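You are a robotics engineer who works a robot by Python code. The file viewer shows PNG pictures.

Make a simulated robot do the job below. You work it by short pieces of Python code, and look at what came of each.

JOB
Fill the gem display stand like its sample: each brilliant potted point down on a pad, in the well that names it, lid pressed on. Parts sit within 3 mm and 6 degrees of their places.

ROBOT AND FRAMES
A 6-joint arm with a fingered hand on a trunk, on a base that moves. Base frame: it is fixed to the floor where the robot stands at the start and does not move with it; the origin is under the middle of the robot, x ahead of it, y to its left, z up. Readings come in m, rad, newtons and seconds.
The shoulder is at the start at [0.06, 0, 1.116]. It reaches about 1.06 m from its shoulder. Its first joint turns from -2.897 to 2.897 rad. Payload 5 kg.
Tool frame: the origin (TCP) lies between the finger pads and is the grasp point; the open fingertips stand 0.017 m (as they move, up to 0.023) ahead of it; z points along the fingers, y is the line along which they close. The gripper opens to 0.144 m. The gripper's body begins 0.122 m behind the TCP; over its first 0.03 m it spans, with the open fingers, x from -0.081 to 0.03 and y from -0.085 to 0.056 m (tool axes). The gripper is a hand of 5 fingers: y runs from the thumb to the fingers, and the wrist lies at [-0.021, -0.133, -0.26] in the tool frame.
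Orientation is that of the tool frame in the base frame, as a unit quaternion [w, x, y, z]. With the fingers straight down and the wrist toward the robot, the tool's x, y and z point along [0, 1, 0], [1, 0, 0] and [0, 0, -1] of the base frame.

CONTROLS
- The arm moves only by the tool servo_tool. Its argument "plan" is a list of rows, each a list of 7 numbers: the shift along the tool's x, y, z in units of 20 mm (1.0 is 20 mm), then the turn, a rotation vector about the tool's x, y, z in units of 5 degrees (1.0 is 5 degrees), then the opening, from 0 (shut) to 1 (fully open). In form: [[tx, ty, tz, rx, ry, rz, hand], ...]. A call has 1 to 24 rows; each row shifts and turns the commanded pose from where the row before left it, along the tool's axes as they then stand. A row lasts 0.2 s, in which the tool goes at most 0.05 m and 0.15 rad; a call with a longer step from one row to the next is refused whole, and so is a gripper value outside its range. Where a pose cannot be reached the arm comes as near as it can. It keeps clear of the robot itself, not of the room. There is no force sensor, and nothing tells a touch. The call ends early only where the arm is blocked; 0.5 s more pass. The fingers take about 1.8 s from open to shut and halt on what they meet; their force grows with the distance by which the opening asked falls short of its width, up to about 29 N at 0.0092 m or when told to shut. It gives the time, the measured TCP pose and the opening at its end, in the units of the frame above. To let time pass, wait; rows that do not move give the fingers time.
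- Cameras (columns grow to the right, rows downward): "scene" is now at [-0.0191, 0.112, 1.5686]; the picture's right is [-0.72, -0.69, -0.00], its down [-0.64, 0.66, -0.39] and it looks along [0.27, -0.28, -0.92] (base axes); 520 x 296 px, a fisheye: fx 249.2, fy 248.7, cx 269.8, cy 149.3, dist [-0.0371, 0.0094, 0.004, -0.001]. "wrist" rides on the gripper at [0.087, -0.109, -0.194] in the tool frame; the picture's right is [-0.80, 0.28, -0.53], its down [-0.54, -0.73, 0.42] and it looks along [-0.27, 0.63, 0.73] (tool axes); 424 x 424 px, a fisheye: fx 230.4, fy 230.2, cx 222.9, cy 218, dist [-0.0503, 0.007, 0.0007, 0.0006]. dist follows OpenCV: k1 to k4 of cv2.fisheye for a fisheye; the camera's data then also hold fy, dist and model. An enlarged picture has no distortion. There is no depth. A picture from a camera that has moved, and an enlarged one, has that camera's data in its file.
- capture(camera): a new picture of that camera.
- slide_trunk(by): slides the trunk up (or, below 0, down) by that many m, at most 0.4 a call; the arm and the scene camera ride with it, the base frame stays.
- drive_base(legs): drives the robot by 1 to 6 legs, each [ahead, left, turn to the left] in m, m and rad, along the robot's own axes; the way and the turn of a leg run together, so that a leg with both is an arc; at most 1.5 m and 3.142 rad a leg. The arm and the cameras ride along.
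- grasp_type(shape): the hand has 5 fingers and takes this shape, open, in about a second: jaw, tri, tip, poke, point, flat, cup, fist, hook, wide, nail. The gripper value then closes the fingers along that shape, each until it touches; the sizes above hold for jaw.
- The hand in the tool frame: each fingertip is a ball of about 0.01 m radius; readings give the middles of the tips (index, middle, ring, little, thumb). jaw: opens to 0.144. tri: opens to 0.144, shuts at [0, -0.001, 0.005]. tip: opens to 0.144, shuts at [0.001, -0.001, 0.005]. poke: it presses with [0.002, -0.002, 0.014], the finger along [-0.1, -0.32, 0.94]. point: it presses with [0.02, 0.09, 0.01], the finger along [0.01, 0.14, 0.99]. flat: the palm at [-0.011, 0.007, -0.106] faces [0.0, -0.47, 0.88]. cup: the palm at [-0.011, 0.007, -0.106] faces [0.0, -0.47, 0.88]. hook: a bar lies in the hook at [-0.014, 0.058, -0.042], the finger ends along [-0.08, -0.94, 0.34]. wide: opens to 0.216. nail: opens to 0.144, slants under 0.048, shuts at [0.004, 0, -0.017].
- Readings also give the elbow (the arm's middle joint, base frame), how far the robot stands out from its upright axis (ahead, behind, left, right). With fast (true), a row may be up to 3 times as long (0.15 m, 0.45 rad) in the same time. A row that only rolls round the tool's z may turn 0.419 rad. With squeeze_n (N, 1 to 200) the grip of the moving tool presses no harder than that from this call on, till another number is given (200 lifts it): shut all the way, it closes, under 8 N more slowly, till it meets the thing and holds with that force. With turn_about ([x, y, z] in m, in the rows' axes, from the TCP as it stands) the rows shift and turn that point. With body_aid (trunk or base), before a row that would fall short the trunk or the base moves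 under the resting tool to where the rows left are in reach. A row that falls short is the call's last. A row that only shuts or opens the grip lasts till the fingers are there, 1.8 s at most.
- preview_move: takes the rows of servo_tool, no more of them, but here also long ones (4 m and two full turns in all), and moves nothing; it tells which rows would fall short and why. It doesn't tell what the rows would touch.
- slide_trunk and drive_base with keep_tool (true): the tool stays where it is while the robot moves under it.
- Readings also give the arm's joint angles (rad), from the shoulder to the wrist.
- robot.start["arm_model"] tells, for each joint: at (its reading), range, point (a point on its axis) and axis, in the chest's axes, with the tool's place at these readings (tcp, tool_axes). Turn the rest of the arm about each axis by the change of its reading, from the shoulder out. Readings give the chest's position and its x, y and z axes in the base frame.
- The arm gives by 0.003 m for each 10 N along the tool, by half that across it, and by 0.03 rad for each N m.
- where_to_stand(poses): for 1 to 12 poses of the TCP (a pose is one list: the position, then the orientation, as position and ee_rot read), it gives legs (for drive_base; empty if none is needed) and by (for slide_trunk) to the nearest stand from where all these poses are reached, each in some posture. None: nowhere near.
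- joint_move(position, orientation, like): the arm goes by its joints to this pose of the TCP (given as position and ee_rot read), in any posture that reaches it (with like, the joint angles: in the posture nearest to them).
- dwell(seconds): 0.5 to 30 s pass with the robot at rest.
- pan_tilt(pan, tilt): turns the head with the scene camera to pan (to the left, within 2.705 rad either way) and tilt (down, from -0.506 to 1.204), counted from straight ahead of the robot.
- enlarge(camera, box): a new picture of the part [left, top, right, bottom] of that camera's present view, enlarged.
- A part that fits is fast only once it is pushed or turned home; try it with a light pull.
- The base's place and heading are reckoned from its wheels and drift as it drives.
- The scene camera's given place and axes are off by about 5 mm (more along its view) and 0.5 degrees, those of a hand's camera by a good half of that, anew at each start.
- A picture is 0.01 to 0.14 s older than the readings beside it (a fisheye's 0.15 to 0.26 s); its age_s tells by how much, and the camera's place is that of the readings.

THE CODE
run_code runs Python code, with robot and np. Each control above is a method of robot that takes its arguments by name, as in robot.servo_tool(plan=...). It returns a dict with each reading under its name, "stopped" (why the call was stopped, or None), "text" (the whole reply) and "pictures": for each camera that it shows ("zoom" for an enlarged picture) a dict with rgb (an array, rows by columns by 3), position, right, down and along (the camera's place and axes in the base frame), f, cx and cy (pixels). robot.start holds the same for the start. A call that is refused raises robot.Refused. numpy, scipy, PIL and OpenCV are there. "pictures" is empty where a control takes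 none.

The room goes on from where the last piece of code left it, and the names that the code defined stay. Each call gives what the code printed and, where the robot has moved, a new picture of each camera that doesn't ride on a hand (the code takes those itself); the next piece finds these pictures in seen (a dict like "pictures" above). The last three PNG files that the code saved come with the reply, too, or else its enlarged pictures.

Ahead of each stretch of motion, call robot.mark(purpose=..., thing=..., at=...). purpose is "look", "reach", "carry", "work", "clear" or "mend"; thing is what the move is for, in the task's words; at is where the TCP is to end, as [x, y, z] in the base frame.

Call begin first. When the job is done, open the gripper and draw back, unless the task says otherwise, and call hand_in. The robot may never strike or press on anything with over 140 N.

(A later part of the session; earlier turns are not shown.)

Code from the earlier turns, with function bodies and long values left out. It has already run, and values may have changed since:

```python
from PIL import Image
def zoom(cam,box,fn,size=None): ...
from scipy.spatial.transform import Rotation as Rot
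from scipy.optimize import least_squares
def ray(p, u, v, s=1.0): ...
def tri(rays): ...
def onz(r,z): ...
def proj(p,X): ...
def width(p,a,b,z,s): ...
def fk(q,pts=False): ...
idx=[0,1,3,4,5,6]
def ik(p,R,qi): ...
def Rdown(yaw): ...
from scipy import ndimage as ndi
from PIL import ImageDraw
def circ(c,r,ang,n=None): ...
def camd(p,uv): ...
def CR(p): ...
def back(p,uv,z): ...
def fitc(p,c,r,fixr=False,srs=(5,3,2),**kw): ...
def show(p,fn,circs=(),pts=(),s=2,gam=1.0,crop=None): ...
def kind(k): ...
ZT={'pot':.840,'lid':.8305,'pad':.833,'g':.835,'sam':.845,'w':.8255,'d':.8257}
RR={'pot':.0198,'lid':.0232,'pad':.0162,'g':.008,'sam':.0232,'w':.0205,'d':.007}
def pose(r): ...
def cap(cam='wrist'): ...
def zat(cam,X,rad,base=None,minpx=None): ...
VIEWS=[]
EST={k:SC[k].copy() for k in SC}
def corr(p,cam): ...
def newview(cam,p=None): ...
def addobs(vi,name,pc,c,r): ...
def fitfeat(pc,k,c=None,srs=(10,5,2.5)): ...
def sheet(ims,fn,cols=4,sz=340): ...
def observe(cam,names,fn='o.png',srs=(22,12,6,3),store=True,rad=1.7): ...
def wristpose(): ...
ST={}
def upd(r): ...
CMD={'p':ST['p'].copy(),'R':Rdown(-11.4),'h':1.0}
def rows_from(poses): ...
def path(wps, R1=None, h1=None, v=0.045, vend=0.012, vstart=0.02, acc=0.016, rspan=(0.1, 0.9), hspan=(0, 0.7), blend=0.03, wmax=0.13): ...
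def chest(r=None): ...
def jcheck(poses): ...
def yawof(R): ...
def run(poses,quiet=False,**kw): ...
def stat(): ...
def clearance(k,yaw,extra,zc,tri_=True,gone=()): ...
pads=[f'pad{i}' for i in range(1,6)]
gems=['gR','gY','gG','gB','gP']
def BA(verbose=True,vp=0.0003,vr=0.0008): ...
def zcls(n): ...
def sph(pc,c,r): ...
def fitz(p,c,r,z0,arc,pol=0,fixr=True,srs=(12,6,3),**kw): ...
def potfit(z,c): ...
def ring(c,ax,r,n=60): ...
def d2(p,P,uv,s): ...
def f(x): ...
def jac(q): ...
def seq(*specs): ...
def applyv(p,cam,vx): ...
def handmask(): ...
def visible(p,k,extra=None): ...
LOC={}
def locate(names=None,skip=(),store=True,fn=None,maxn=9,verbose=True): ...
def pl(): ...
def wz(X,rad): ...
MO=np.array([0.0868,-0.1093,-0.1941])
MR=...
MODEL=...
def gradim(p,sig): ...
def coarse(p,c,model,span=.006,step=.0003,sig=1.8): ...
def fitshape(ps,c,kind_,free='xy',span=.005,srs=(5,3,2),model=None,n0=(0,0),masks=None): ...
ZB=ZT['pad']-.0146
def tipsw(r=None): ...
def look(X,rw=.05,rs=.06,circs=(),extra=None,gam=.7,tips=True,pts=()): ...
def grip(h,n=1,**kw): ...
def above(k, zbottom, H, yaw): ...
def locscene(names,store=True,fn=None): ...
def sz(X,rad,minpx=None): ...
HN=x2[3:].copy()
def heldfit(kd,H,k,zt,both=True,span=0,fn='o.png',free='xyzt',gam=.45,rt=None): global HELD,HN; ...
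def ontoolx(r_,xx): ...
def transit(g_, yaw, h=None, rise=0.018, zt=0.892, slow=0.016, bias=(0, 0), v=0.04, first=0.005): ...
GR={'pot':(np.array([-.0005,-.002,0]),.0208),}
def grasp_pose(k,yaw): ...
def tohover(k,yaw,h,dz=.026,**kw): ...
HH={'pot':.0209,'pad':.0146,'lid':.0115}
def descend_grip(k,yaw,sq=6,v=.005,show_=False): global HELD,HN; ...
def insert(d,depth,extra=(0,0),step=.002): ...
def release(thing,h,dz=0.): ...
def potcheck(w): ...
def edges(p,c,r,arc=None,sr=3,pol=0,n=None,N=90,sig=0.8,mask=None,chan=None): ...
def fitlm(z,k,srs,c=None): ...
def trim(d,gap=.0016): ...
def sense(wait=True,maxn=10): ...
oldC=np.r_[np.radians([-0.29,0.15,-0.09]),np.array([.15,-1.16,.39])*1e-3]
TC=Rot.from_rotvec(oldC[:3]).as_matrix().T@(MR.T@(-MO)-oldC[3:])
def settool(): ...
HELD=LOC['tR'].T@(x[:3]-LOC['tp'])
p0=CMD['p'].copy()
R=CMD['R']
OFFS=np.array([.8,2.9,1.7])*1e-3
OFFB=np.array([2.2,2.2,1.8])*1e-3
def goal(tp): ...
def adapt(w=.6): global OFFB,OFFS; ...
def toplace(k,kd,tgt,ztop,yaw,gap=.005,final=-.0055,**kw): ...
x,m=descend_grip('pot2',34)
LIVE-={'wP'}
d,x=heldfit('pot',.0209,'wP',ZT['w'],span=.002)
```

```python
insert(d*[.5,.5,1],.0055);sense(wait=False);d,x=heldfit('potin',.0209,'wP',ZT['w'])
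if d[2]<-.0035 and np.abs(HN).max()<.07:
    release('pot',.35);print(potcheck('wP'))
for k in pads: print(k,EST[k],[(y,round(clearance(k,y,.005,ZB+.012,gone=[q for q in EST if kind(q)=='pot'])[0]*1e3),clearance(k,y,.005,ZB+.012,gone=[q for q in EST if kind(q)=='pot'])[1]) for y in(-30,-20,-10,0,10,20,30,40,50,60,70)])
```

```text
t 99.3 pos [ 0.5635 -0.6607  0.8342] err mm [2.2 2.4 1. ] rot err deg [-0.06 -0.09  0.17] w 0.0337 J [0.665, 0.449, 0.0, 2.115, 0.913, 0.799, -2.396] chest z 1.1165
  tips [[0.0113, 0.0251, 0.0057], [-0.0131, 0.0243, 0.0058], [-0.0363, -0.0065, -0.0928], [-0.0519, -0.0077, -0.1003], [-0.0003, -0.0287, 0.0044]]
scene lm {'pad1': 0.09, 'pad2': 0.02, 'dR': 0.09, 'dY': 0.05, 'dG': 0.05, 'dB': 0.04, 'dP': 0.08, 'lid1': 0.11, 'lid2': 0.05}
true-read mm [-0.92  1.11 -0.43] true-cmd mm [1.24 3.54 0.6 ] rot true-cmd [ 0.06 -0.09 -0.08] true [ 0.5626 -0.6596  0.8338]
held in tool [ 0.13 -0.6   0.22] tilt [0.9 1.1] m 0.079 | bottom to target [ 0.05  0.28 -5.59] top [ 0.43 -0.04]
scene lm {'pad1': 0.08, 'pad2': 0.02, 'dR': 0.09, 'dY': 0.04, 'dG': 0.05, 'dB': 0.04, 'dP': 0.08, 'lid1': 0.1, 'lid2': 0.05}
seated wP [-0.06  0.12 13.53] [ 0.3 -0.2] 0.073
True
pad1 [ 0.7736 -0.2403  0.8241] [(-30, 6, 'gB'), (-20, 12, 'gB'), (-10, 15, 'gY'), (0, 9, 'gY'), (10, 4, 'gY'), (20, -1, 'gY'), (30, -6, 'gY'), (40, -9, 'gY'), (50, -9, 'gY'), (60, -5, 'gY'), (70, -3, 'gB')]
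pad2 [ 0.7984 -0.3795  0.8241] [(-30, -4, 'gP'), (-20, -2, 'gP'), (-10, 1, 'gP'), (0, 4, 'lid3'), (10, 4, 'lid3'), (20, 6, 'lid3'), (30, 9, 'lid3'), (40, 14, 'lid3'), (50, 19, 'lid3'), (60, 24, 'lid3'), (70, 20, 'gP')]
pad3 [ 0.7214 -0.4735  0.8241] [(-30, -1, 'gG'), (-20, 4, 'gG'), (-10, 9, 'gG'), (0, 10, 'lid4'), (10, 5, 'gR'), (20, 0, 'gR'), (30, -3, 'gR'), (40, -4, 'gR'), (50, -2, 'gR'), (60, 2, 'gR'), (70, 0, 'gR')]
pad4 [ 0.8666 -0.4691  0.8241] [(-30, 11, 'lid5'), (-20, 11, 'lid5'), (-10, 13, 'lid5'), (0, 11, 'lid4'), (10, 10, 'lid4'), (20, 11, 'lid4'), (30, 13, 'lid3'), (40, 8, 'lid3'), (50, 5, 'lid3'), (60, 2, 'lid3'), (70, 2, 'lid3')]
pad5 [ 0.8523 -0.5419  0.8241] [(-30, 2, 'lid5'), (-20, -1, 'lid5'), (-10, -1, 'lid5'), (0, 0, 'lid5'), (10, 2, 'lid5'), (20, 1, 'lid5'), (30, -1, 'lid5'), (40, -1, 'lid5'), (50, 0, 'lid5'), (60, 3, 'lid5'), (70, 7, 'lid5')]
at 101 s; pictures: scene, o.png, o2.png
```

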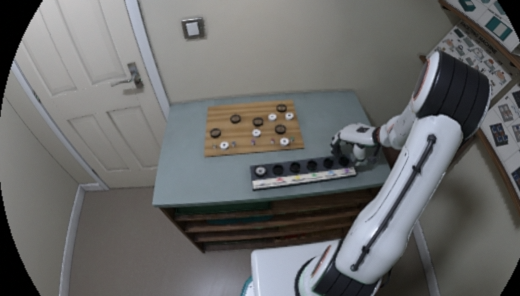

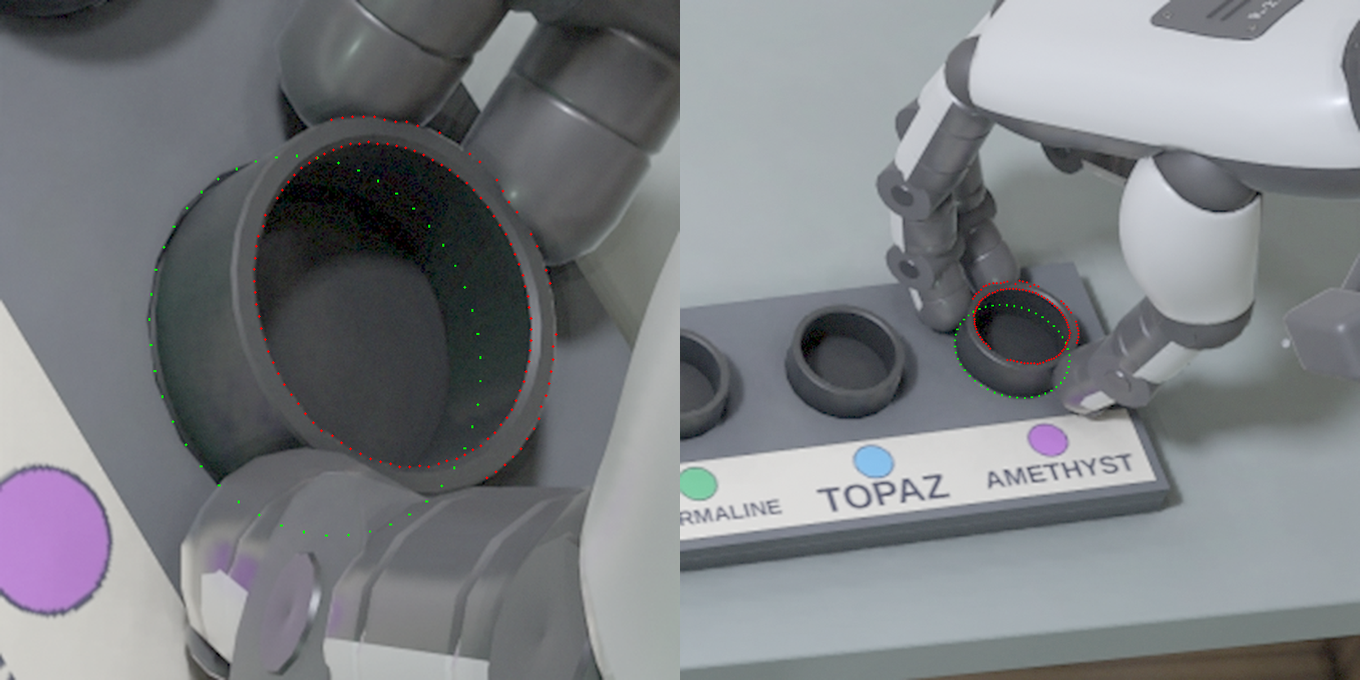

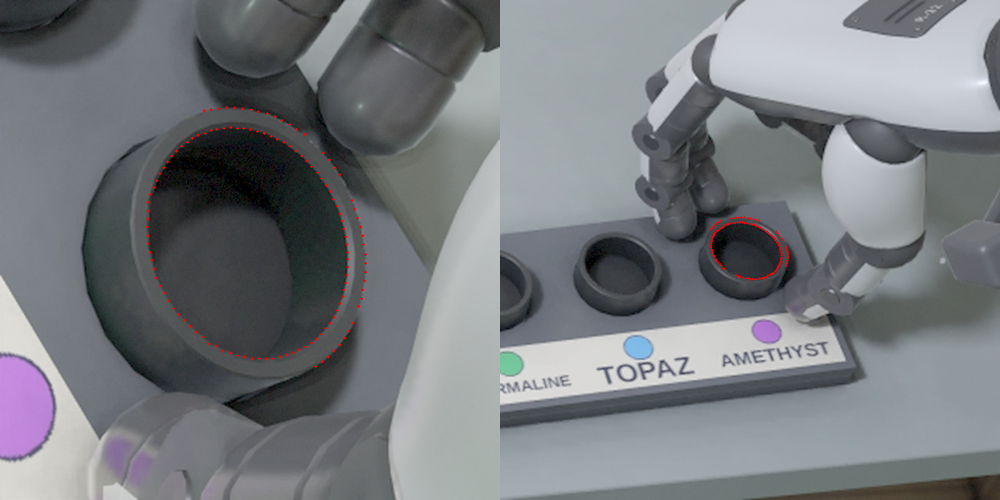

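```python
o,C=chest()
cases=[('pad1',-10),('pad3',-3),('pad2',45),('pad4',25),('pad5',70),('gY',10),('gB',20),('gP',20),('gR',20),('gG',20),('lid1',30),('lid5',20),('wR',20),('wR',10),('wY',20),('wP',20),('wP',10)]
for dz in(0,-.12,-.2):
    print('trunk',dz)
    for k,y in cases:
        oo=o+[0,0,dz];q,e=ik(C.T@(np.r_[EST[k][:2],.831]-oo),C.T@Rdown(y),np.array([0,.5,0,1.8,.3,.6,-.8]));q2,e=ik(C.T@(np.r_[EST[k][:2],.841]-oo),C.T@Rdown(y),q)
        Jc=jac(q)*(q2-q)*1e3
        print(' ',k,y,q[idx].round(2),round(e,4),'mm per joint for 10 mm',np.linalg.norm(Jc,axis=0)[idx].round(1))
```

```text
trunk 0
  pad1 -10 [-0.5   0.57  1.92  1.88 -0.33 -1.32] 0.0 mm per joint for 10 mm [ 0.  14.3  1.   4.5  1.5  3.5]
  pad3 -3 [ 0.02  0.45  2.13  2.18  0.15 -2.39] 0.0 mm per joint for 10 mm [ 0.  15.   1.   7.8  3.8  8.5]
  pad2 45 [-0.02  0.7   1.67  0.84  0.72 -1.96] 0.0 mm per joint for 10 mm [ 0.  12.6  0.9  4.2  2.9  1.2]
  pad4 25 [ 0.05  0.81  1.48  0.77  0.58 -1.58] 0.0 mm per joint for 10 mm [ 0.  12.9  1.   4.2  3.1  1.2]
  pad5 70 [ 0.2   1.14  0.86  0.25  1.5  -2.31] 0.0 mm per joint for 10 mm [ 0.  11.3  1.2  2.1  3.5  0.2]
  gY 10 [-0.47  0.61  1.85 -1.01  0.08  1.05] 0.0 mm per joint for 10 mm [ 0.  14.3  1.  10.9  3.  10.3]
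  gB 20 [-0.29  0.56  1.93  1.42  0.18 -1.72] 0.0 mm per joint for 10 mm [ 0.  14.3  1.   9.7  1.   6.6]
  gP 20 [-0.13  0.53  1.99  1.42  0.29 -1.9 ] 0.0 mm per joint for 10 mm [ 0.  14.2  1.   7.5  0.8  4.4]
  gR 20 [ 0.03  0.52  2.    1.32  0.39 -1.99] 0.0 mm per joint for 10 mm [ 0.  14.   1.   6.5  1.2  3.2]
  gG 20 [ 0.19  0.54  1.97  1.18  0.5  -2.03] 0.0 mm per joint for 10 mm [ 0.  13.6  1.   5.8  1.8  2.4]
  lid1 30 [-0.35  0.77  1.55  0.75  0.35 -1.21] 0.0 mm per joint for 10 mm [ 0.  13.4  1.   5.2  3.5  1.9]
  lid5 20 [ 0.11  0.95  1.23  0.59  0.65 -1.4 ] 0.0 mm per joint for 10 mm [ 0.  12.9  1.1  3.5  3.3  0.8]
  wR 20 [ 0.05  0.26  2.45  1.8   0.42 -2.54] 0.0 mm per joint for 10 mm [ 0.  16.   1.2  6.6  2.8  4.4]
  wR 10 [-0.01  0.24  2.49  2.22  0.34 -2.71] 0.0 mm per joint for 10 mm [ 0.  16.9  1.3  5.   6.1  4.9]
  wY 20 [ 0.23  0.28  2.41  1.55  0.51 -2.48] 0.0 mm per joint for 10 mm [ 0.  15.3  1.2  6.8  0.7  3.6]
  wP 20 [ 0.66  0.45  2.13  0.96  0.77 -2.4 ] 0.0 mm per joint for 10 mm [ 0.  12.9  1.   5.   2.9  1.6]
  wP 10 [ 0.65  0.41  2.2   1.15  0.65 -2.36] 0.0 mm per joint for 10 mm [ 0.  13.6  1.   5.7  2.   2.2]
trunk -0.12
  pad1 -10 [-0.5   0.35  1.89 -0.88  0.48  0.98] 0.0 mm per joint for 10 mm [0.  9.9 4.6 3.6 4.2 2.2]
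  pad3 -3 [ 0.02  0.2   2.1   0.41  0.26 -0.67] 0.0 mm per joint for 10 mm [ 0.  10.2  4.9  5.9  6.7  2.1]
  pad2 45 [-0.02  0.51  1.65  0.58  0.88 -1.73] 0.0 mm per joint for 10 mm [0.  8.6 4.3 4.4 4.6 0.9]
  pad4 25 [ 0.05  0.63  1.45  0.49  0.75 -1.36] 0.0 mm per joint for 10 mm [0.  8.6 4.5 4.2 4.8 0.8]
  pad5 70 [ 0.2   1.01  0.81  0.14  1.69 -2.27] 0.0 mm per joint for 10 mm [0.  5.  6.  3.1 5.5 0.2]
  gY 10 [-0.47  0.4   1.82 -0.3   0.33  0.21] 0.0 mm per joint for 10 mm [0.  9.9 4.6 1.1 5.8 1.2]
  gB 20 [-0.29  0.34  1.91  0.45  0.36 -0.82] 0.0 mm per joint for 10 mm [0.  9.8 4.6 5.4 5.9 1.6]
  gP 20 [-0.13  0.3   1.96  0.64  0.43 -1.16] 0.0 mm per joint for 10 mm [0.  9.8 4.6 6.4 5.3 1.9]
  gR 20 [ 0.03  0.29  1.97  0.71  0.53 -1.41] 0.0 mm per joint for 10 mm [0.  9.6 4.6 6.3 4.9 1.8]
  gG 20 [ 0.19  0.31  1.94  0.71  0.64 -1.59] 0.0 mm per joint for 10 mm [0.  9.3 4.5 5.8 4.7 1.5]
  lid1 30 [-0.35  0.59  1.53  0.37  0.54 -0.9 ] 0.0 mm per joint for 10 mm [0.  9.  4.6 4.1 5.3 0.8]
  lid5 20 [ 0.11  0.79  1.19  0.38  0.83 -1.24] 0.0 mm per joint for 10 mm [0.  7.9 5.1 3.7 4.9 0.6]
  wR 20 [ 0.05 -0.06  2.41  0.88  0.48 -1.58] 0.0 mm per joint for 10 mm [ 0.  10.1  5.6  9.   5.4  3. ]
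  wR 10 [-0.01 -0.1   2.45  0.82  0.32 -1.26] 0.0 mm per joint for 10 mm [ 0.  10.5  5.9 10.4  6.4  4.2]
  wY 20 [ 0.23 -0.03  2.38  0.85  0.61 -1.76] 0.0 mm per joint for 10 mm [0.  9.7 5.4 7.9 5.2 2.3]
  wP 20 [ 0.66  0.2   2.1   0.64  0.95 -2.09] 0.0 mm per joint for 10 mm [0.  8.6 4.4 5.1 5.1 1.1]
  wP 10 [ 0.65  0.15  2.17  0.73  0.8  -1.94] 0.0 mm per joint for 10 mm [0.  9.  4.7 5.9 5.  1.5]
trunk -0.2
  pad1 -10 [-0.5   0.25  1.81 -0.72  0.65  0.71] 0.0 mm per joint for 10 mm [0.  6.7 8.1 2.1 5.2 1.5]
  pad3 -3 [ 0.02  0.08  2.02  0.14  0.48 -0.5 ] 0.0 mm per joint for 10 mm [0.  6.9 8.4 3.5 7.1 0.4]
  pad2 45 [-0.02  0.42  1.57  0.43  1.02 -1.62] 0.0 mm per joint for 10 mm [0.  5.7 7.5 4.3 5.5 0.6]
  pad4 25 [ 0.05  0.55  1.37  0.34  0.91 -1.26] 0.0 mm per joint for 10 mm [0.  5.4 8.1 4.1 5.7 0.5]
  pad5 70 [ 0.2   0.98  0.66  0.05  1.88 -2.25] 0.0 mm per joint for 10 mm [ 0.   1.7 13.1  4.3  8.1  0.1]
  gY 10 [-0.47  0.29  1.75 -0.27  0.53  0.07] 0.0 mm per joint for 10 mm [0.  6.7 8.1 0.2 6.3 0.7]
  gB 20 [-0.29  0.23  1.83  0.21  0.55 -0.66] 0.0 mm per joint for 10 mm [0.  6.7 8.  3.8 6.6 0.5]
  gP 20 [-0.13  0.19  1.88  0.36  0.6  -0.95] 0.0 mm per joint for 10 mm [0.  6.6 8.  4.8 6.4 0.9]
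  gR 20 [ 0.03  0.18  1.9   0.45  0.69 -1.2 ] 0.0 mm per joint for 10 mm [0.  6.5 7.9 5.2 6.1 1. ]
  gG 20 [ 0.19  0.21  1.87  0.49  0.8  -1.41] 0.0 mm per joint for 10 mm [0.  6.3 7.7 5.1 5.8 0.9]
  lid1 30 [-0.35  0.5   1.45  0.21  0.71 -0.81] 0.0 mm per joint for 10 mm [0.  5.8 8.2 3.6 6.1 0.4]
  lid5 20 [ 0.11  0.72  1.1   0.25  0.99 -1.17] 0.0 mm per joint for 10 mm [0.  4.1 9.4 3.9 6.  0.4]
  wR 20 [ 0.05 -0.21  2.32  0.5   0.66 -1.26] 0.0 mm per joint for 10 mm [0.  6.1 9.2 6.5 7.1 1.3]
  wR 10 [-0.01 -0.25  2.36  0.36  0.54 -0.89] 0.0 mm per joint for 10 mm [0.  6.3 9.6 5.9 7.9 1.2]
  wY 20 [ 0.23 -0.17  2.29  0.54  0.78 -1.5 ] 0.0 mm per joint for 10 mm [0.  6.  8.8 6.2 6.7 1.2]
  wP 20 [ 0.66  0.08  2.02  0.47  1.1  -1.95] 0.0 mm per joint for 10 mm [0.  5.7 7.4 4.7 5.9 0.8]
  wP 10 [ 0.65  0.02  2.09  0.52  0.96 -1.76] 0.0 mm per joint for 10 mm [0.  5.9 7.8 5.2 6.  0.9]
at 101 s; pictures: none, as the robot has not moved
```

```python
for k in list(EST):
    if kind(k)=='pot': EST.pop(k) if k.endswith('_') else None
ZB=ZT['pad']-.0146
GR['pad']=(np.array([0.0002,-.0005,0]),.0173)
tg=grasp_pose('pad4',25);robot.mark(purpose='reach',thing='pad',at=tg.tolist())
g_=goal(tg);p0=CMD['p'].copy()
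pp=seq(([p0+[0,0,.018]],dict(v=.008,vstart=.005,vend=.008,acc=.002)),([p0+[.015,.01,.055],np.r_[g_[:2]-[.03,.02],.888],np.r_[g_[:2],.875]],dict(R1=Rdown(25),h1=.29,v=.04,vstart=.013,vend=.009,acc=.009,blend=.035)))
jcheck(pp);run(pp)
r=upd(robot.slide_trunk(by=-.17,keep_tool=True));print(r['text']);stat()
p=corr(cap(),'wrist');show(p,'w.png',circs=[(EST[k],RR[kind(k)]) for k in LIVE])
```

```text
ik err 0.0 min|J6| 0.64 max step 0.09 end [ 0.06  0.74  0.    1.48  0.66  0.64 -1.5 ]
t 105.0 pos [ 0.8665 -0.4686  0.8758] err mm [0.9 3.4 0.8] rot err deg [ 0.    0.   -0.25] w 0.0427 J [0.054, 0.73, 0.0, 1.489, 0.66, 0.637, -1.485] chest z 1.1165
  tips [[0.0121, 0.0308, 0.0062], [-0.0111, 0.0303, 0.0048], [-0.0349, -0.01, -0.0781], [-0.0517, -0.0123, -0.0872], [0.0003, -0.0324, 0.0036]]
time: 108.2
position: [0.8667, -0.4688, 0.8773]
ee_rot: [0.0, 0.539, 0.842, 0.0]
gripper_width: 0.0427
shape: tri
fingertips: [[0.0121, 0.0308, 0.0062], [-0.0111, 0.0303, 0.0048], [-0.0349, -0.01, -0.0781], [-0.0517, -0.0123, -0.0872], [0.0003, -0.0324, 0.0036]]
joint angles: [0.056, 0.534, 0.0, 1.356, 0.312, 0.939, -1.239]
elbow: [0.3631, -0.4445, 1.2322]
trunk travel left (down, up): [-0.355, 0.235]
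robot x, y, heading: [0.0971, -0.3788, -0.192]
stands out: [0.854, 0.319, 0.319, 0.319]
chest position: [0.0991, -0.3783, 0.9459]
chest axes: [[0.9803, -0.1976, -0.0015], [0.1976, 0.9803, -0.0004], [0.0016, 0.0001, 1.0]]
head pan, tilt: [-0.099, 0.918]
t 108.2 pos [ 0.8667 -0.4688  0.8773] err mm [1.1 3.2 2.3] rot err deg [ 0.    0.   -0.25] w 0.0427 J [0.056, 0.534, 0.0, 1.356, 0.312, 0.939, -1.239] chest z 0.9459
  tips [[0.0121, 0.0308, 0.0062], [-0.0111, 0.0303, 0.0048], [-0.0349, -0.01, -0.0781], [-0.0517, -0.0123, -0.0872], [0.0003, -0.0324, 0.0036]]
at 108 s; pictures: scene, w.png
```

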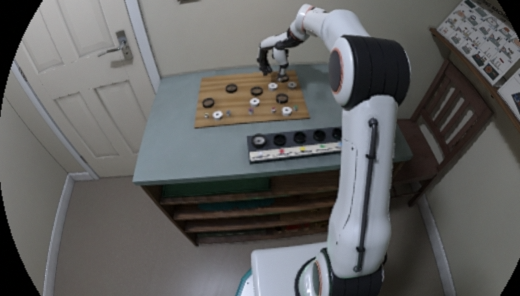

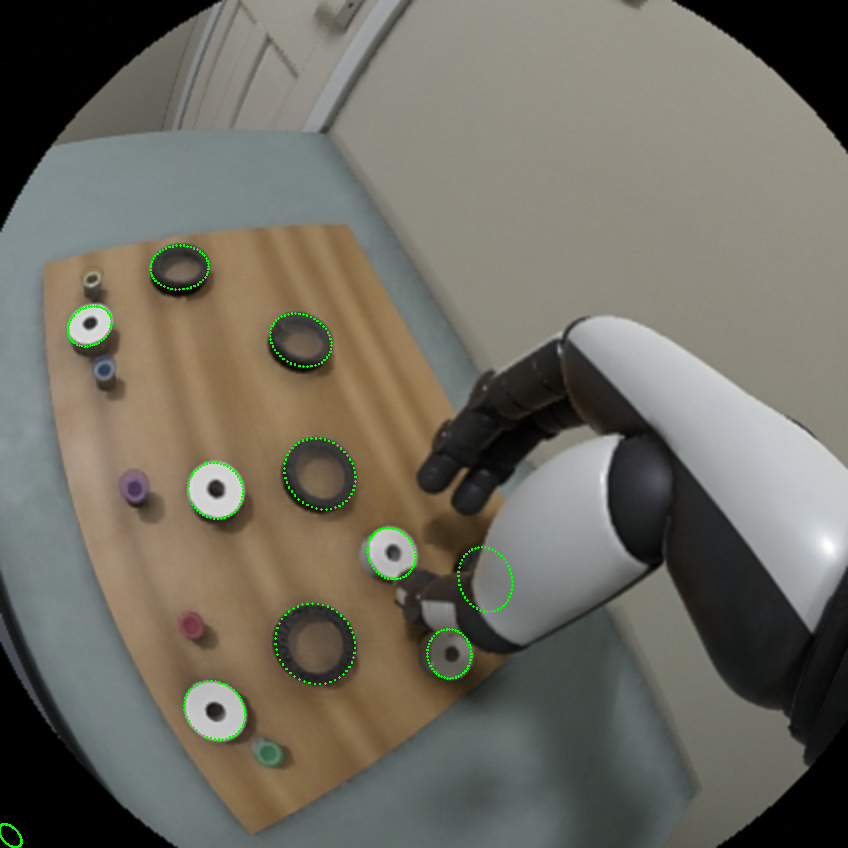

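```python
SLM=['pad1','pad2','pad3','dR','dY','dG','dB','dP','lid1','lid2','lid3','lid4']
locate(maxn=12);locscene([s for s in SLM if s in LIVE]);adapt()
GZ={};ims=[]
for g in gems:
    zw=wz(EST[g]-[0,0,.002],.016);zs=sz(EST[g]-[0,0,.004],.016,minpx=30);GZ[g]=(zw,zs)
    ims+=[show(zw,None,s=1.5)]
for g in gems: ims+=[show(GZ[g][1],None,s=1.5)]
sheet(ims,'o.png',5,320)
for w in('wR','wY','wG','wB'):
    c=np.r_[EST[w][:2],ZT['w']+.01355];zs=sz(c,.035,minpx=50);x,e,m=fitshape([zs],c,'pot',span=0,free='xy',model=MODEL['pot'][:2],srs=(6,4,2));print(w,((x[:3]-EST[w])*1e3).round(2),round(m,3))
```

```text
lm {'pad2': 0.05, 'lid3': 0.11, 'pad3': 0.02, 'lid4': 0.08, 'pad1': 0.06, 'lid2': 0.07, 'lid1': 0.02} bad []
true-read mm [-0.46 -0.63 -1.36] true-cmd mm [0.62 2.58 0.94] rot true-cmd [ 0.07 -0.07 -0.29] true [ 0.8662 -0.4694  0.8759]
scene lm {'pad1': 0.1, 'pad2': 0.07, 'pad3': 0.09, 'dR': 0.05, 'dY': 0.01, 'dG': 0.02, 'lid1': 0.1, 'lid2': 0.07, 'lid3': 0.06, 'lid4': 0.1}
wR [-0.65 -0.26 13.55] 0.061
wY [ 0.84 -0.01 13.55] 0.081
wG [ 0.01  0.8  13.55] 0.073
wB [ 0.53 -0.1  13.55] 0.056
at 108 s; pictures: o.png
```

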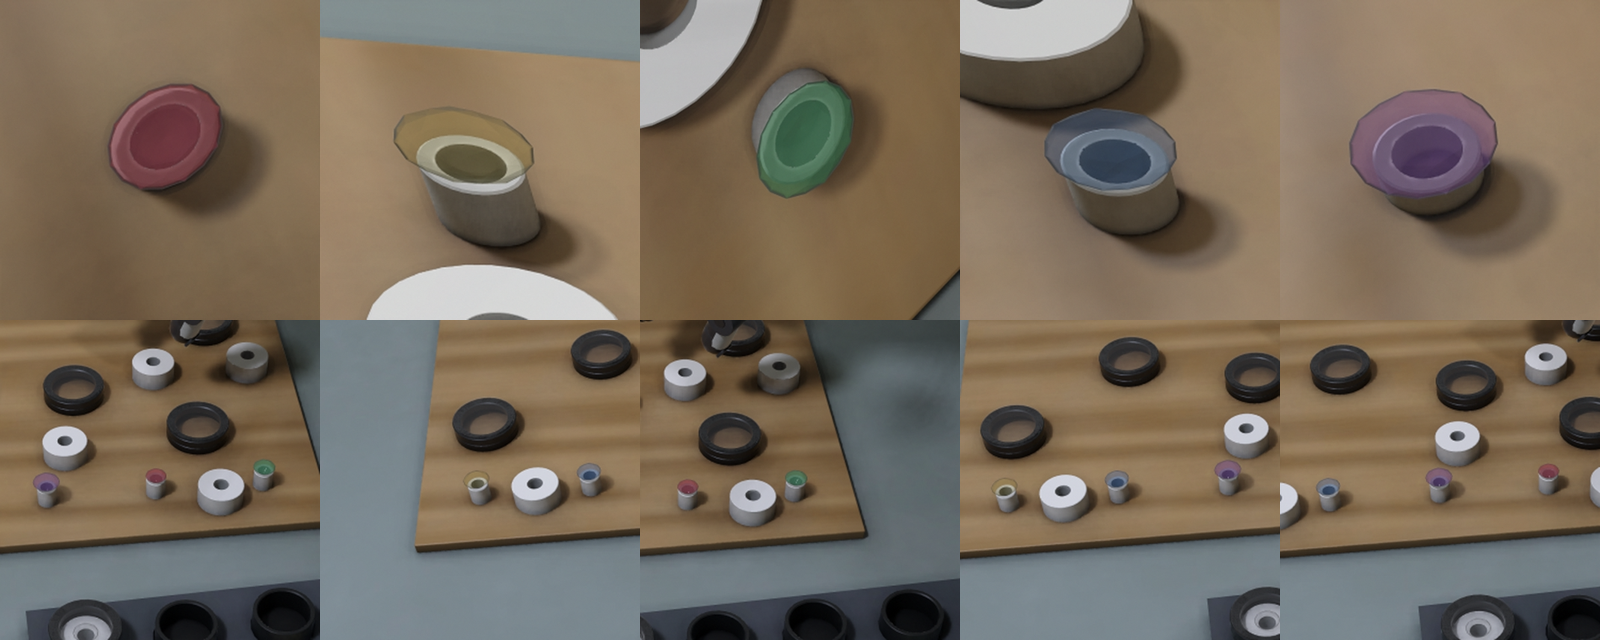

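```python
def ridge(p,c,r,sr,n=None,arc=(0,360),N=72,sig=.8):
    a0=np.arctan2(*(p['position'][:2]-np.array(c[:2]))[::-1]);ang=np.radians(np.arange(arc[0],arc[1],360/N))+a0
    uv=proj(p,circ(c,r,ang,n));t=proj(p,circ(c,r,ang+1e-3,n))-uv;t/=np.linalg.norm(t,axis=1)[:,None];nr=np.stack([t[:,1],-t[:,0]],1)
    im=ndi.gaussian_filter(np.log(p['rgb'].astype(float).max(2)+10),sig);s=np.arange(-sr,sr+.01,.25);out=[]
    for q,m,tt in zip(uv,nr,t):
        def prof(o):
            X=q+(s[:,None,None]+o)*m+np.array([-1.5,0,1.5])[None,:,None]*tt;return ndi.map_coordinates(im,[X[...,1],X[...,0]],order=1).mean(1)
        g=np.minimum(prof(2.2),prof(-2.2))*.6+.2*(prof(2.2)+prof(-2.2))-prof(0);i=np.argmax(g)
        if 0<i<len(s)-1 and g[i]>.012:out.append(q+s[i]*m)
    return np.array(out).reshape(-1,2)
def fitgem(ps,c,r,free='xyzr',srs=(12,6,3,2),n0=(0,0),arcs=None,masks=None):
    x=np.r_[c,n0,r];fi=[0,1]+([2] if 'z' in free else [])+([3,4] if 't' in free else [])+([5] if 'r' in free else [])
    for sr in srs:
        E=[ridge(p,x[:3],x[5],sr if np.linalg.norm(p['position']-x[:3])<.5 else max(2,sr/2.5),x[3:5],arc=arcs[j] if arcs else (0,360)) for j,p in enumerate(ps)]
        if masks: E=[e[[bool(mk(q)) for q in e]] if (mk and len(e)) else e for e,mk in zip(E,masks)]
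        D=[camd(p,e)@CR(p).T if len(e) else np.zeros((0,3)) for p,e in zip(ps,E)]
        def f(y):
            xx=x.copy();xx[fi]=y;ax=Rot.from_rotvec([xx[3],xx[4],0]).apply([0,0,1.]);out=[]
            for p,d in zip(ps,D):
                o=p['position'];X=o+d*(((xx[:3]-o)@ax)/(d@ax))[:,None];out.append((np.linalg.norm(X-xx[:3],axis=1)-xx[5])*1e3*(1 if np.linalg.norm(o-xx[:3])<.5 else .6))
            return np.concatenate(out)
        s=least_squares(f,x[fi],loss='cauchy',f_scale=.2,x_scale=np.array([1e-3,1e-3,1e-3,.1,.1,1e-3])[fi]);x[fi]=s.x
    return x,E,float(np.median(np.abs(s.fun)))
GEM={};ims=[];ims2=[]
r0={'gR':.0071,'gY':.0086,'gG':.0076,'gB':.0081,'gP':.0091}
for g in gems:
    zw,zs=GZ[g]
    # tube mouth
    c0=back(zs,proj(zs,EST[g]+[0,.001,0]),ZB+.013)[0]
    uvw={'gR':(166,138),'gY':(150,163),'gG':(166,137),'gB':(155,162),'gP':(147,153)}[g]
    c0=onz(ray(zw,*uvw,320/424),ZB+.0135);c,rh,e0,m=fitc(zw,c0,.0043,pol=1,srs=(8,4,2))
    uvg={'gR':(165,137),'gY':(144,146),'gG':(166,138),'gB':(150,148),'gP':(144,143)}[g]
    cg=onz(ray(zw,*uvg,320/424),ZB+.017);x,E,m=fitgem([zw],cg,r0[g],free='xyr',srs=(8,4,2))
    x,E,m=fitgem([zw,zs],x[:3],x[5],free='xyzr',srs=(10,6,4,2))
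    ct=onz((zw['position'],(c-zw['position'])),ZB+.0135)
    GEM[g]=x;print(g,'girdle',x[:3],'h',round((x[2]-ZB)*1e3,2),'D',round(x[5]*2e3,2),round(m,2),'| tube mouth',c[:2],'D',round(rh*2e3,2),'old',EST[g])
    ims.append(show(zw,None,pts=[E[0],e0],s=1.5));u,v=proj(zs,x[:3])[0]*4;ims2.append(show(zs,None,pts=[E[1]],s=4,crop=(u-160,v-140,u+160,v+180)))
sheet(ims+ims2,'o.png',5,320)
```

```text
gR girdle [ 0.7416 -0.4319  0.8269] h 17.38 D 14.57 0.12 | tube mouth [ 0.7417 -0.4316] D 9.18 old [ 0.742  -0.4336  0.8259]
gY girdle [ 0.7861 -0.2018  0.8277] h 18.13 D 17.08 0.11 | tube mouth [ 0.7861 -0.2014] D 9.17 old [ 0.7883 -0.2037  0.8259]
gG girdle [ 0.7269 -0.5083  0.8263] h 16.78 D 15.45 0.06 | tube mouth [ 0.7268 -0.5083] D 9.19 old [ 0.7275 -0.5105  0.8259]
gB girdle [ 0.7713 -0.2783  0.8268] h 17.27 D 16.11 0.15 | tube mouth [ 0.7713 -0.2782] D 9.16 old [ 0.7727 -0.2805  0.8259]
gP girdle [ 0.7565 -0.3549  0.8279] h 18.33 D 18.18 0.11 | tube mouth [ 0.7565 -0.3549] D 9.16 old [ 0.7586 -0.3572  0.8259]
at 108 s; pictures: o.png
```

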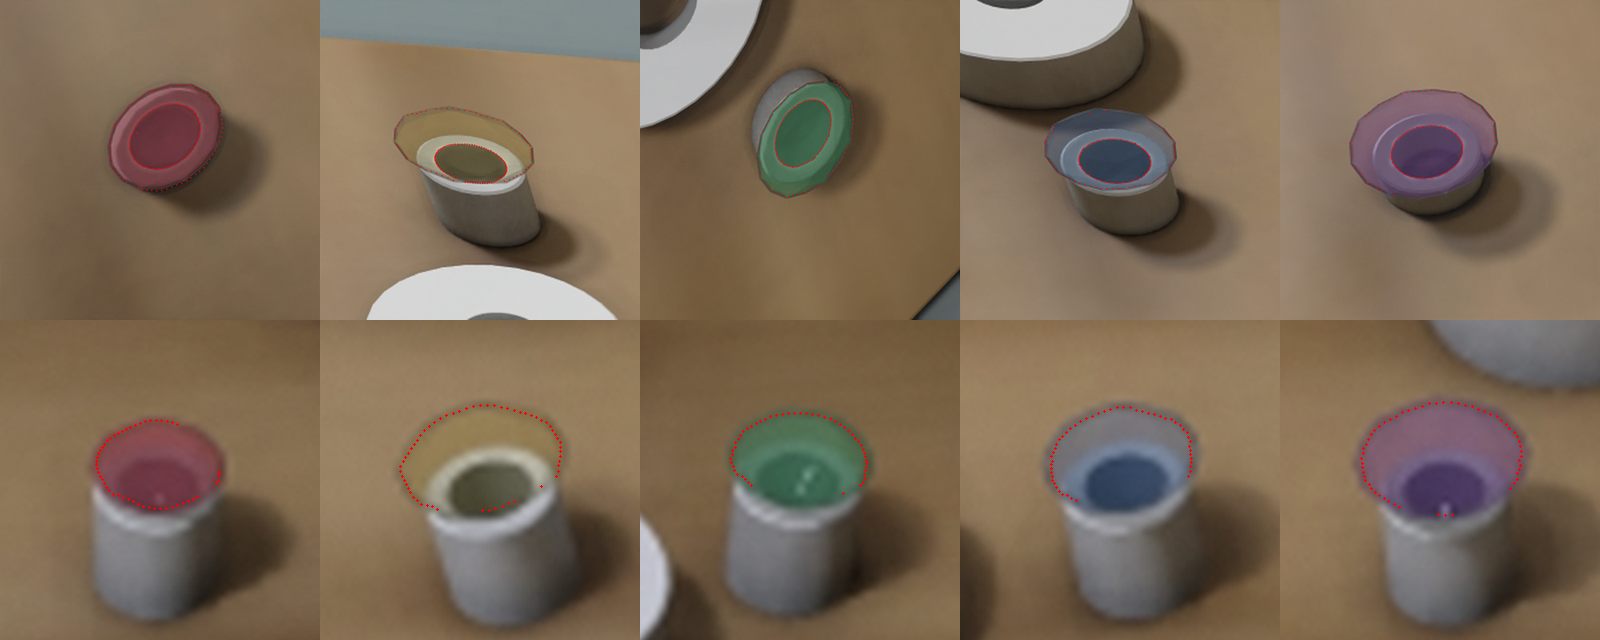

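```python
for g in gems: EST[g]=GEM[g][:3].copy()
def descend_grip(k,yaw,sq=6,show_=True,vmax=.010,off=(0,0,0)):
    global HELD,HN
    tg=grasp_pose(k,yaw)+off;g_=CMD['p']+(tg-LOC['tp']);LIVE.discard(k)
    pp=path([np.r_[g_[:2],CMD['p'][2]-.004],g_],v=vmax,vstart=.005,vend=.0025,acc=.0011,blend=.002)
    pp+=[pp[-1],(pp[-1][0],pp[-1][1],0.)]
    run(pp,squeeze_n=sq);locate()
    z=wz(EST[k],.032);x,e,m=fitshape(z,EST[k],kind(k),span=.004)
    x2,e2,m2=fitshape(z,x[:3],kind(k),span=0,free='xyzt')
    HELD=LOC['tR'].T@(x[:3]-LOC['tp']);HN=np.zeros(2);print(k,'shift',((x[:3]-EST[k])*1e3).round(2),round(m,3),'in tool',(HELD*1e3).round(2),'free fit',((x2[:3]-x[:3])*1e3).round(2),np.degrees(x2[3:]).round(1),round(m2,3))
    if show_:show(z,'z1.png',pts=e[0],gam=.7,s=1.6)
    return x,m
zq=wz(EST['pad4'],.028)
for kk,(dz,r_,arc,pol) in enumerate(MODEL['pad'][:2]):
    c,rr,e,m=fitc(zq,EST['pad4'],r_,srs=(5,3),pol=pol);print(kk,((c-EST['pad4'])*1e3).round(2),round(rr*2e3,2))
print(fitz(zq,EST['pad4'],.01635,EST['pad4'][2]-.014,(-70,70))[0]-EST['pad4'][2])
x,m=descend_grip('pad4',25)
```

```text
0 [-0.03 -0.04  0.  ] 32.73
1 [ 0.19 -0.11  0.  ] 10.93
-0.014057759258485847
t 111.7 pos [ 0.8662 -0.4699  0.8287] err mm [-0.3  1.7  2.8] rot err deg [ 0.    0.   -0.25] w 0.024 J [0.056, 0.576, 0.0, 1.415, 0.398, 0.841, -1.29] chest z 0.946
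  tips [[0.0131, 0.0215, 0.0062], [-0.0123, 0.0227, 0.0062], [-0.0346, -0.0098, -0.0856], [-0.0507, -0.0105, -0.0932], [-0.0004, -0.0247, 0.0036]]
lm {'lid3': 0.14, 'pad2': 0.05, 'lid4': 0.18, 'pad3': 0.0, 'pad1': 0.06, 'lid2': 0.16, 'lid1': 0.05} bad []
true-read mm [ 0.49  0.55 -0.28] true-cmd mm [0.17 2.28 2.52] rot true-cmd [ 0.07 -0.09 -0.32] true [ 0.8667 -0.4693  0.8284]
pad4 shift [0.75 0.07 0.  ] 0.09 in tool [0.03 0.73 4.28] free fit [-0.92  0.21  1.41] [0.1 0.6] 0.053
at 112 s; pictures: scene, z1.png
```

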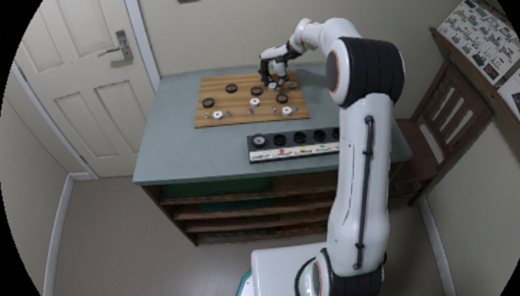

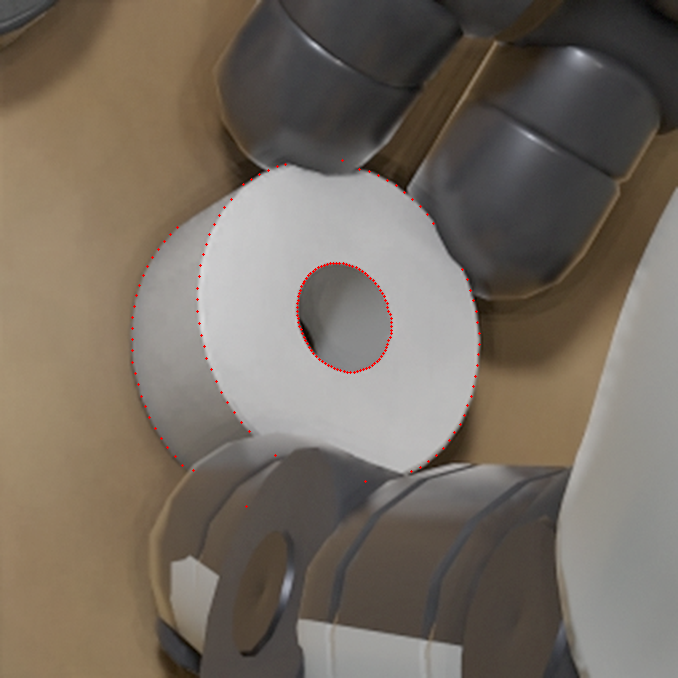

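```python
MODEL['pad']=[(0,.01642,(0,360),-1),(0.0002,.00548,(0,360),1),(-.0140,.01642,(-75,75),0)]
ZP=ZT['w']+.01355;ZRIM=ZP+.0005
for w,dxy in dict(wR=(-.65,-.3),wY=(.4,-.2),wG=(-.3,.7),wB=(.45,0),wP=(-.05,.1)).items(): EST['pot'+w]=np.r_[EST[w][:2]+np.array(dxy)*1e-3,ZP]
from scipy.spatial import ConvexHull
def occl_mask(p,bodies,grow=4):
    m=Image.new('L',p['rgb'].shape[1::-1]);d=ImageDraw.Draw(m)
    for P in bodies:
        uv=P if P.shape[1]==2 else proj(p,P);h=ConvexHull(uv);d.polygon([tuple(q) for q in uv[h.vertices]],fill=1)
    M=ndi.binary_dilation(np.array(m)>0,iterations=grow);H,W=M.shape
    return lambda q: not M[min(H-1,max(0,int(q[1]))),min(W-1,max(0,int(q[0])))]
def fingers(p):
    T=np.array(ST['r']['fingertips']);out=[]
    for i in((0,1,4) if ST['r']['shape']=='tri' else (0,4)):
        back_=np.array([0,-.03,-.028]) if i==4 else np.array([0,.016,-.025])
        out.append(np.vstack([sph(p,LOC['tp']+LOC['tR']@(T[i]+back_*s),.0105+.003*s) for s in(0,1)]))
    return out
def cyl(c,r,H): a=np.linspace(0,2*np.pi,36);return np.vstack([circ(c,r,a),circ(np.array(c)-[0,0,H],r,a)])
def padfit(w,fn='o.png',pot=True,free='xyt'):
    global HELD,HN
    c=LOC['tp']+LOC['tR']@HELD;P=EST['pot'+w]
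    zw=wz((c+P)/2-[0,0,.003],.034);zs=sz((c+P)/2,.04,minpx=50);ps=[zw,zs];fm=[occl_mask(p,fingers(p),2) for p in ps]
    c=coarse(zw,c,MODEL['pad'],span=.0025)
    inside=c[2]-.0146<ZRIM;mdl=MODEL['pad'][:2] if inside else MODEL['pad']
    x,e,m=fitshape([zw],c,'pad',span=0,free=free,n0=HN,masks=fm[:1],model=mdl)
    xs,es,ms=fitshape(ps,x[:3],'pad',span=0,free='xyzt',n0=x[3:],masks=fm,model=mdl)
    xz,_,mz=fitshape([zw],x[:3],'pad',span=0,free='xyzt',n0=x[3:],masks=fm[:1],model=mdl)
    print(' pad fixed-z',((x[:3]-P)*1e3).round(2),round(m,3),'| stereo',((xs[:3]-P)*1e3).round(2),round(ms,3),'| size',((xz[:3]-P)*1e3).round(2),round(mz,3))
    x=np.r_[x[:3]*.3+xs[:3]*.35+xz[:3]*.35,xz[3:]]
    ep=[[],[]]
    if pot:
        mk=[occl_mask(p,fingers(p)+[cyl(x[:3],.0166,.0146)],3) for p in ps]
        mdl=[(0,.0199,(80,280),0),(0,.01695,(0,360),1)]
        try:
            y,ep,mp=fitshape(ps,P,'pot',span=0,free='xy',masks=mk,model=mdl,srs=(6,4,2));n=sum(len(q) for q in ep[0])
            print(' pot rel well',((y[:2]-EST[w][:2])*1e3).round(2),'was',((P[:2]-EST[w][:2])*1e3).round(2),round(mp,3),n)
            if n>25 and mp<.12 and np.linalg.norm(y[:2]-EST[w][:2])<.0011: EST['pot'+w]=P=y[:3].copy()
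        except Exception as ex: print('pot fit failed',ex)
    ax=Rot.from_rotvec([x[3],x[4],0]).apply([0,0,1.]);d=x[:3]-ax*.0146-np.r_[P[:2],ZRIM]
    HELD=LOC['tR'].T@(x[:3]-LOC['tp']);HN=x[3:].copy()
    print('held',(HELD*1e3).round(2),'tilt',np.degrees(HN).round(1),'| bottom to pot mouth',(d*1e3).round(2))
    if fn:sheet([show(p,None,pts=list(a)+list(b),circs=[(P,.01695)],gam=.55,s=1.6) for p,a,b in zip(ps,es,ep)],fn,2,680)
    return d,x
toplace('pad','pad','potwR',ZRIM,22,rise=.02,zt=.892,gap=.004,final=-.0035)
d,x=padfit('wR')
```

```text
ik err 0.0 min|J6| 0.69 max step 0.15 end [ 0.07 -0.19  0.    2.33  0.54  0.69 -1.36]
18 rows
t 115.7 pos [ 0.5993 -0.4088  0.8561] err mm [-0.5  1.5  1.8] rot err deg [0.13 0.19 0.02] w 0.0227 J [0.065, -0.19, 0.0, 2.321, 0.534, 0.689, -1.342] chest z 0.9454
  tips [[0.0123, 0.0229, 0.0065], [-0.0116, 0.0213, 0.0057], [-0.0349, -0.0056, -0.0927], [-0.0513, -0.0078, -0.0996], [-0.0004, -0.0247, 0.0036]]
scene lm {'pad1': 0.14, 'pad2': 0.06, 'dR': 0.11, 'dY': 0.04, 'dG': 0.08, 'dB': 0.1, 'dP': 0.06, 'lid1': 0.09, 'lid2': 0.06, 'lid3': 0.07}
true-read mm [ 1.4   0.88 -1.39] true-cmd mm [0.77 2.49 0.93] rot true-cmd [ 0.11 -0.02  0.01] true [ 0.6006 -0.4078  0.8552]
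 pad fixed-z [-0.39 -0.53 19.13] 0.037 | stereo [-0.64 -0.44 19.5 ] 0.065 | size [-0.88 -0.39 19.88] 0.037
 pot rel well [-0.66 -0.45] was [-0.65 -0.3 ] 0.052 34
held [ 0.41 -0.14  3.89] tilt [0.6 0.4] | bottom to pot mouth [-0.75 -0.13  4.42]
at 116 s; pictures: scene, o.png
```

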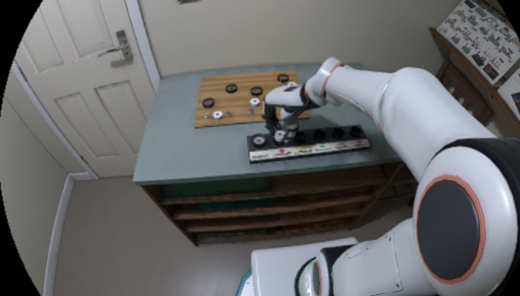

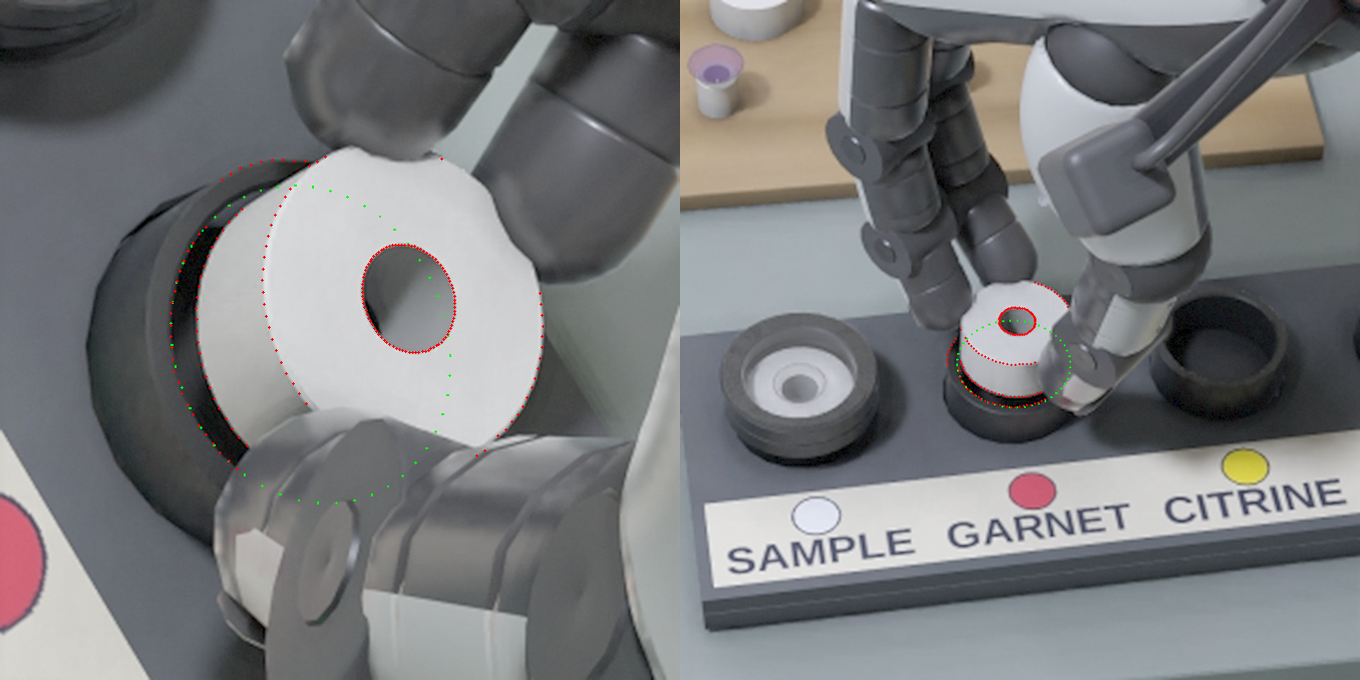

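```python
insert(d*[.85,.85,1],.004);sense(wait=False);d,x=padfit('wR',pot=False)
```

```text
t 118.2 pos [ 0.6002 -0.4076  0.8484] err mm [-0.3  2.6  2.5] rot err deg [0.16 0.03 0.02] w 0.0227 J [0.063, -0.18, 0.0, 2.332, 0.562, 0.668, -1.363] chest z 0.9455
  tips [[0.0123, 0.0229, 0.0065], [-0.0116, 0.0213, 0.0057], [-0.0349, -0.0056, -0.0927], [-0.0513, -0.0078, -0.0996], [-0.0004, -0.0247, 0.0036]]
scene lm {'pad1': 0.14, 'pad2': 0.06, 'dR': 0.12, 'dY': 0.03, 'dG': 0.07, 'dB': 0.11, 'dP': 0.07, 'lid1': 0.09, 'lid2': 0.07, 'lid3': 0.07}
true-read mm [ 0.22 -0.27 -0.61] true-cmd mm [-0.05  2.34  1.94] rot true-cmd [ 0.1  -0.05  0.01] true [ 0.6004 -0.4079  0.8478]
 pad fixed-z [-0.82 -0.28 12.11] 0.037 | stereo [-0.25 -0.45 11.26] 0.052 | size [-0.09 -0.49 11.01] 0.023
held [0.17 0.25 4.57] tilt [ 0.4 -0.4] | bottom to pot mouth [-0.26 -0.32 -3.67]
at 118 s; pictures: scene, o.png
```

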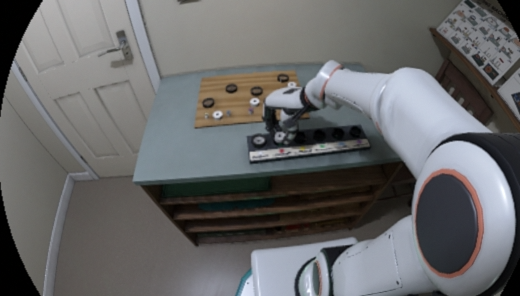

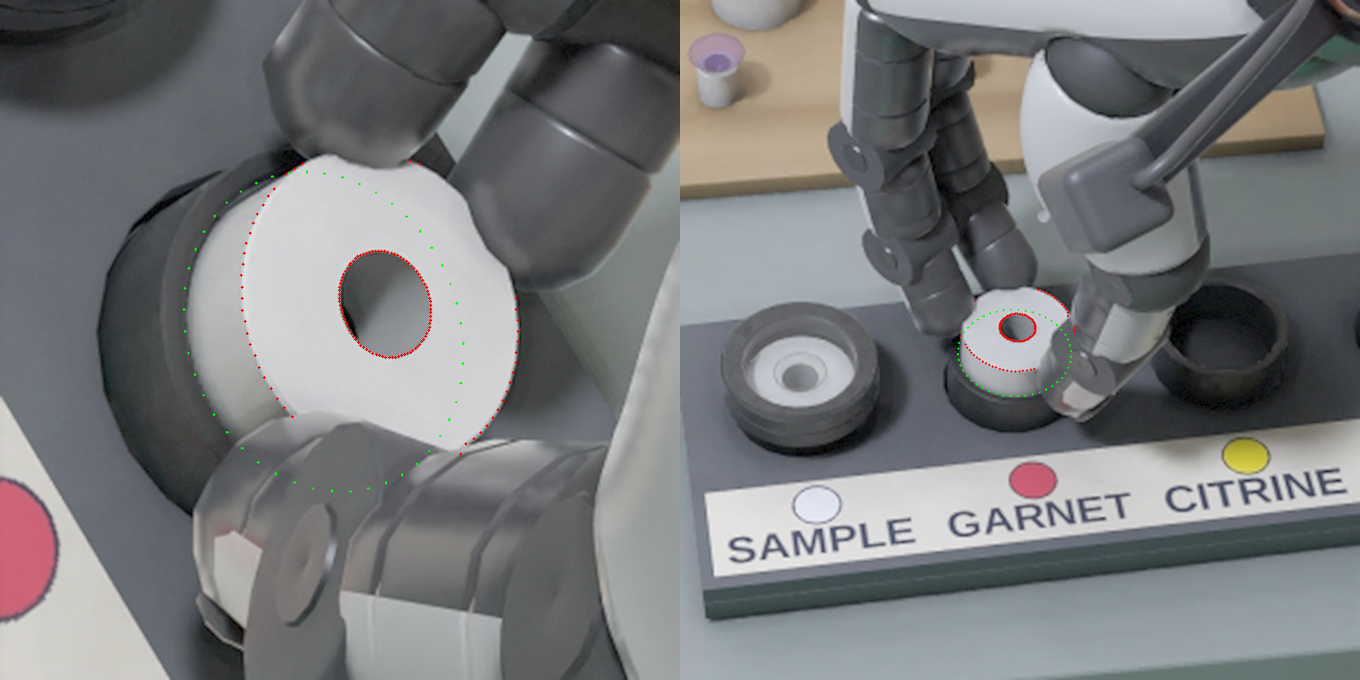

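```python
PADS={}
def padcheck(w,fn='o2.png',guess=-.0016):
    P=EST['pot'+w];c=P+[0,0,guess];zw=wz(c,.03);zs=sz(c,.035,minpx=50);ps=[zw,zs];fm=[occl_mask(p,fingers(p),2) for p in ps]
    mdl=[(0,.01642,(100,260),-1),(0.0002,.00548,(0,360),1)]
    c=coarse(zw,c,mdl,span=.004);x,e,m=fitshape(ps,c,'pad',span=0,free='xyzt',model=mdl,masks=fm,srs=(8,4,2))
    print('pad in',w,'rel pot top',((x[:3]-P)*1e3).round(2),'tilt',np.degrees(x[3:]).round(1),round(m,3));PADS[w]=x[:3].copy()
    if fn:sheet([show(p,None,pts=ee,gam=.7,s=1.4) for p,ee in zip(ps,e)],fn,2,600)
    return x[2]-P[2]<0 and np.abs(x[3:]).max()<.06
release('pad',.30);print(padcheck('wR'))
c=np.r_[(2*EST['wR']-EST['wY'])[:2],ZP-.0016];zw=wz(c,.03);zs=sz(c,.035,minpx=50)
mdl=[(0.0002,.00548,(0,360),1)];x,e,m=fitshape([zw,zs],coarse(zw,c,mdl,span=.003),'pad',span=0,free='xyz',model=mdl,srs=(6,4,2));print('sample pad',((x[:3]-c)*1e3+[0,0,-1.6]).round(2),m)
sheet([show(p,None,pts=ee,gam=.7,s=1.4) for p,ee in zip([zw,zs],e)],'o.png',2,600)
```

```text
scene lm {'pad1': 0.14, 'pad2': 0.06, 'dR': 0.11, 'dY': 0.03, 'dG': 0.08, 'dB': 0.1, 'dP': 0.06, 'lid1': 0.08, 'lid2': 0.05, 'lid3': 0.07}
pad in wR rel pot top [ 0.5 -0.1 -1.9] tilt [0.4 0.6] 0.051
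True
sample pad [ 0.53 -0.17 -2.24] 0.02146256620633169
at 120 s; pictures: scene, o2.png, o.png
```

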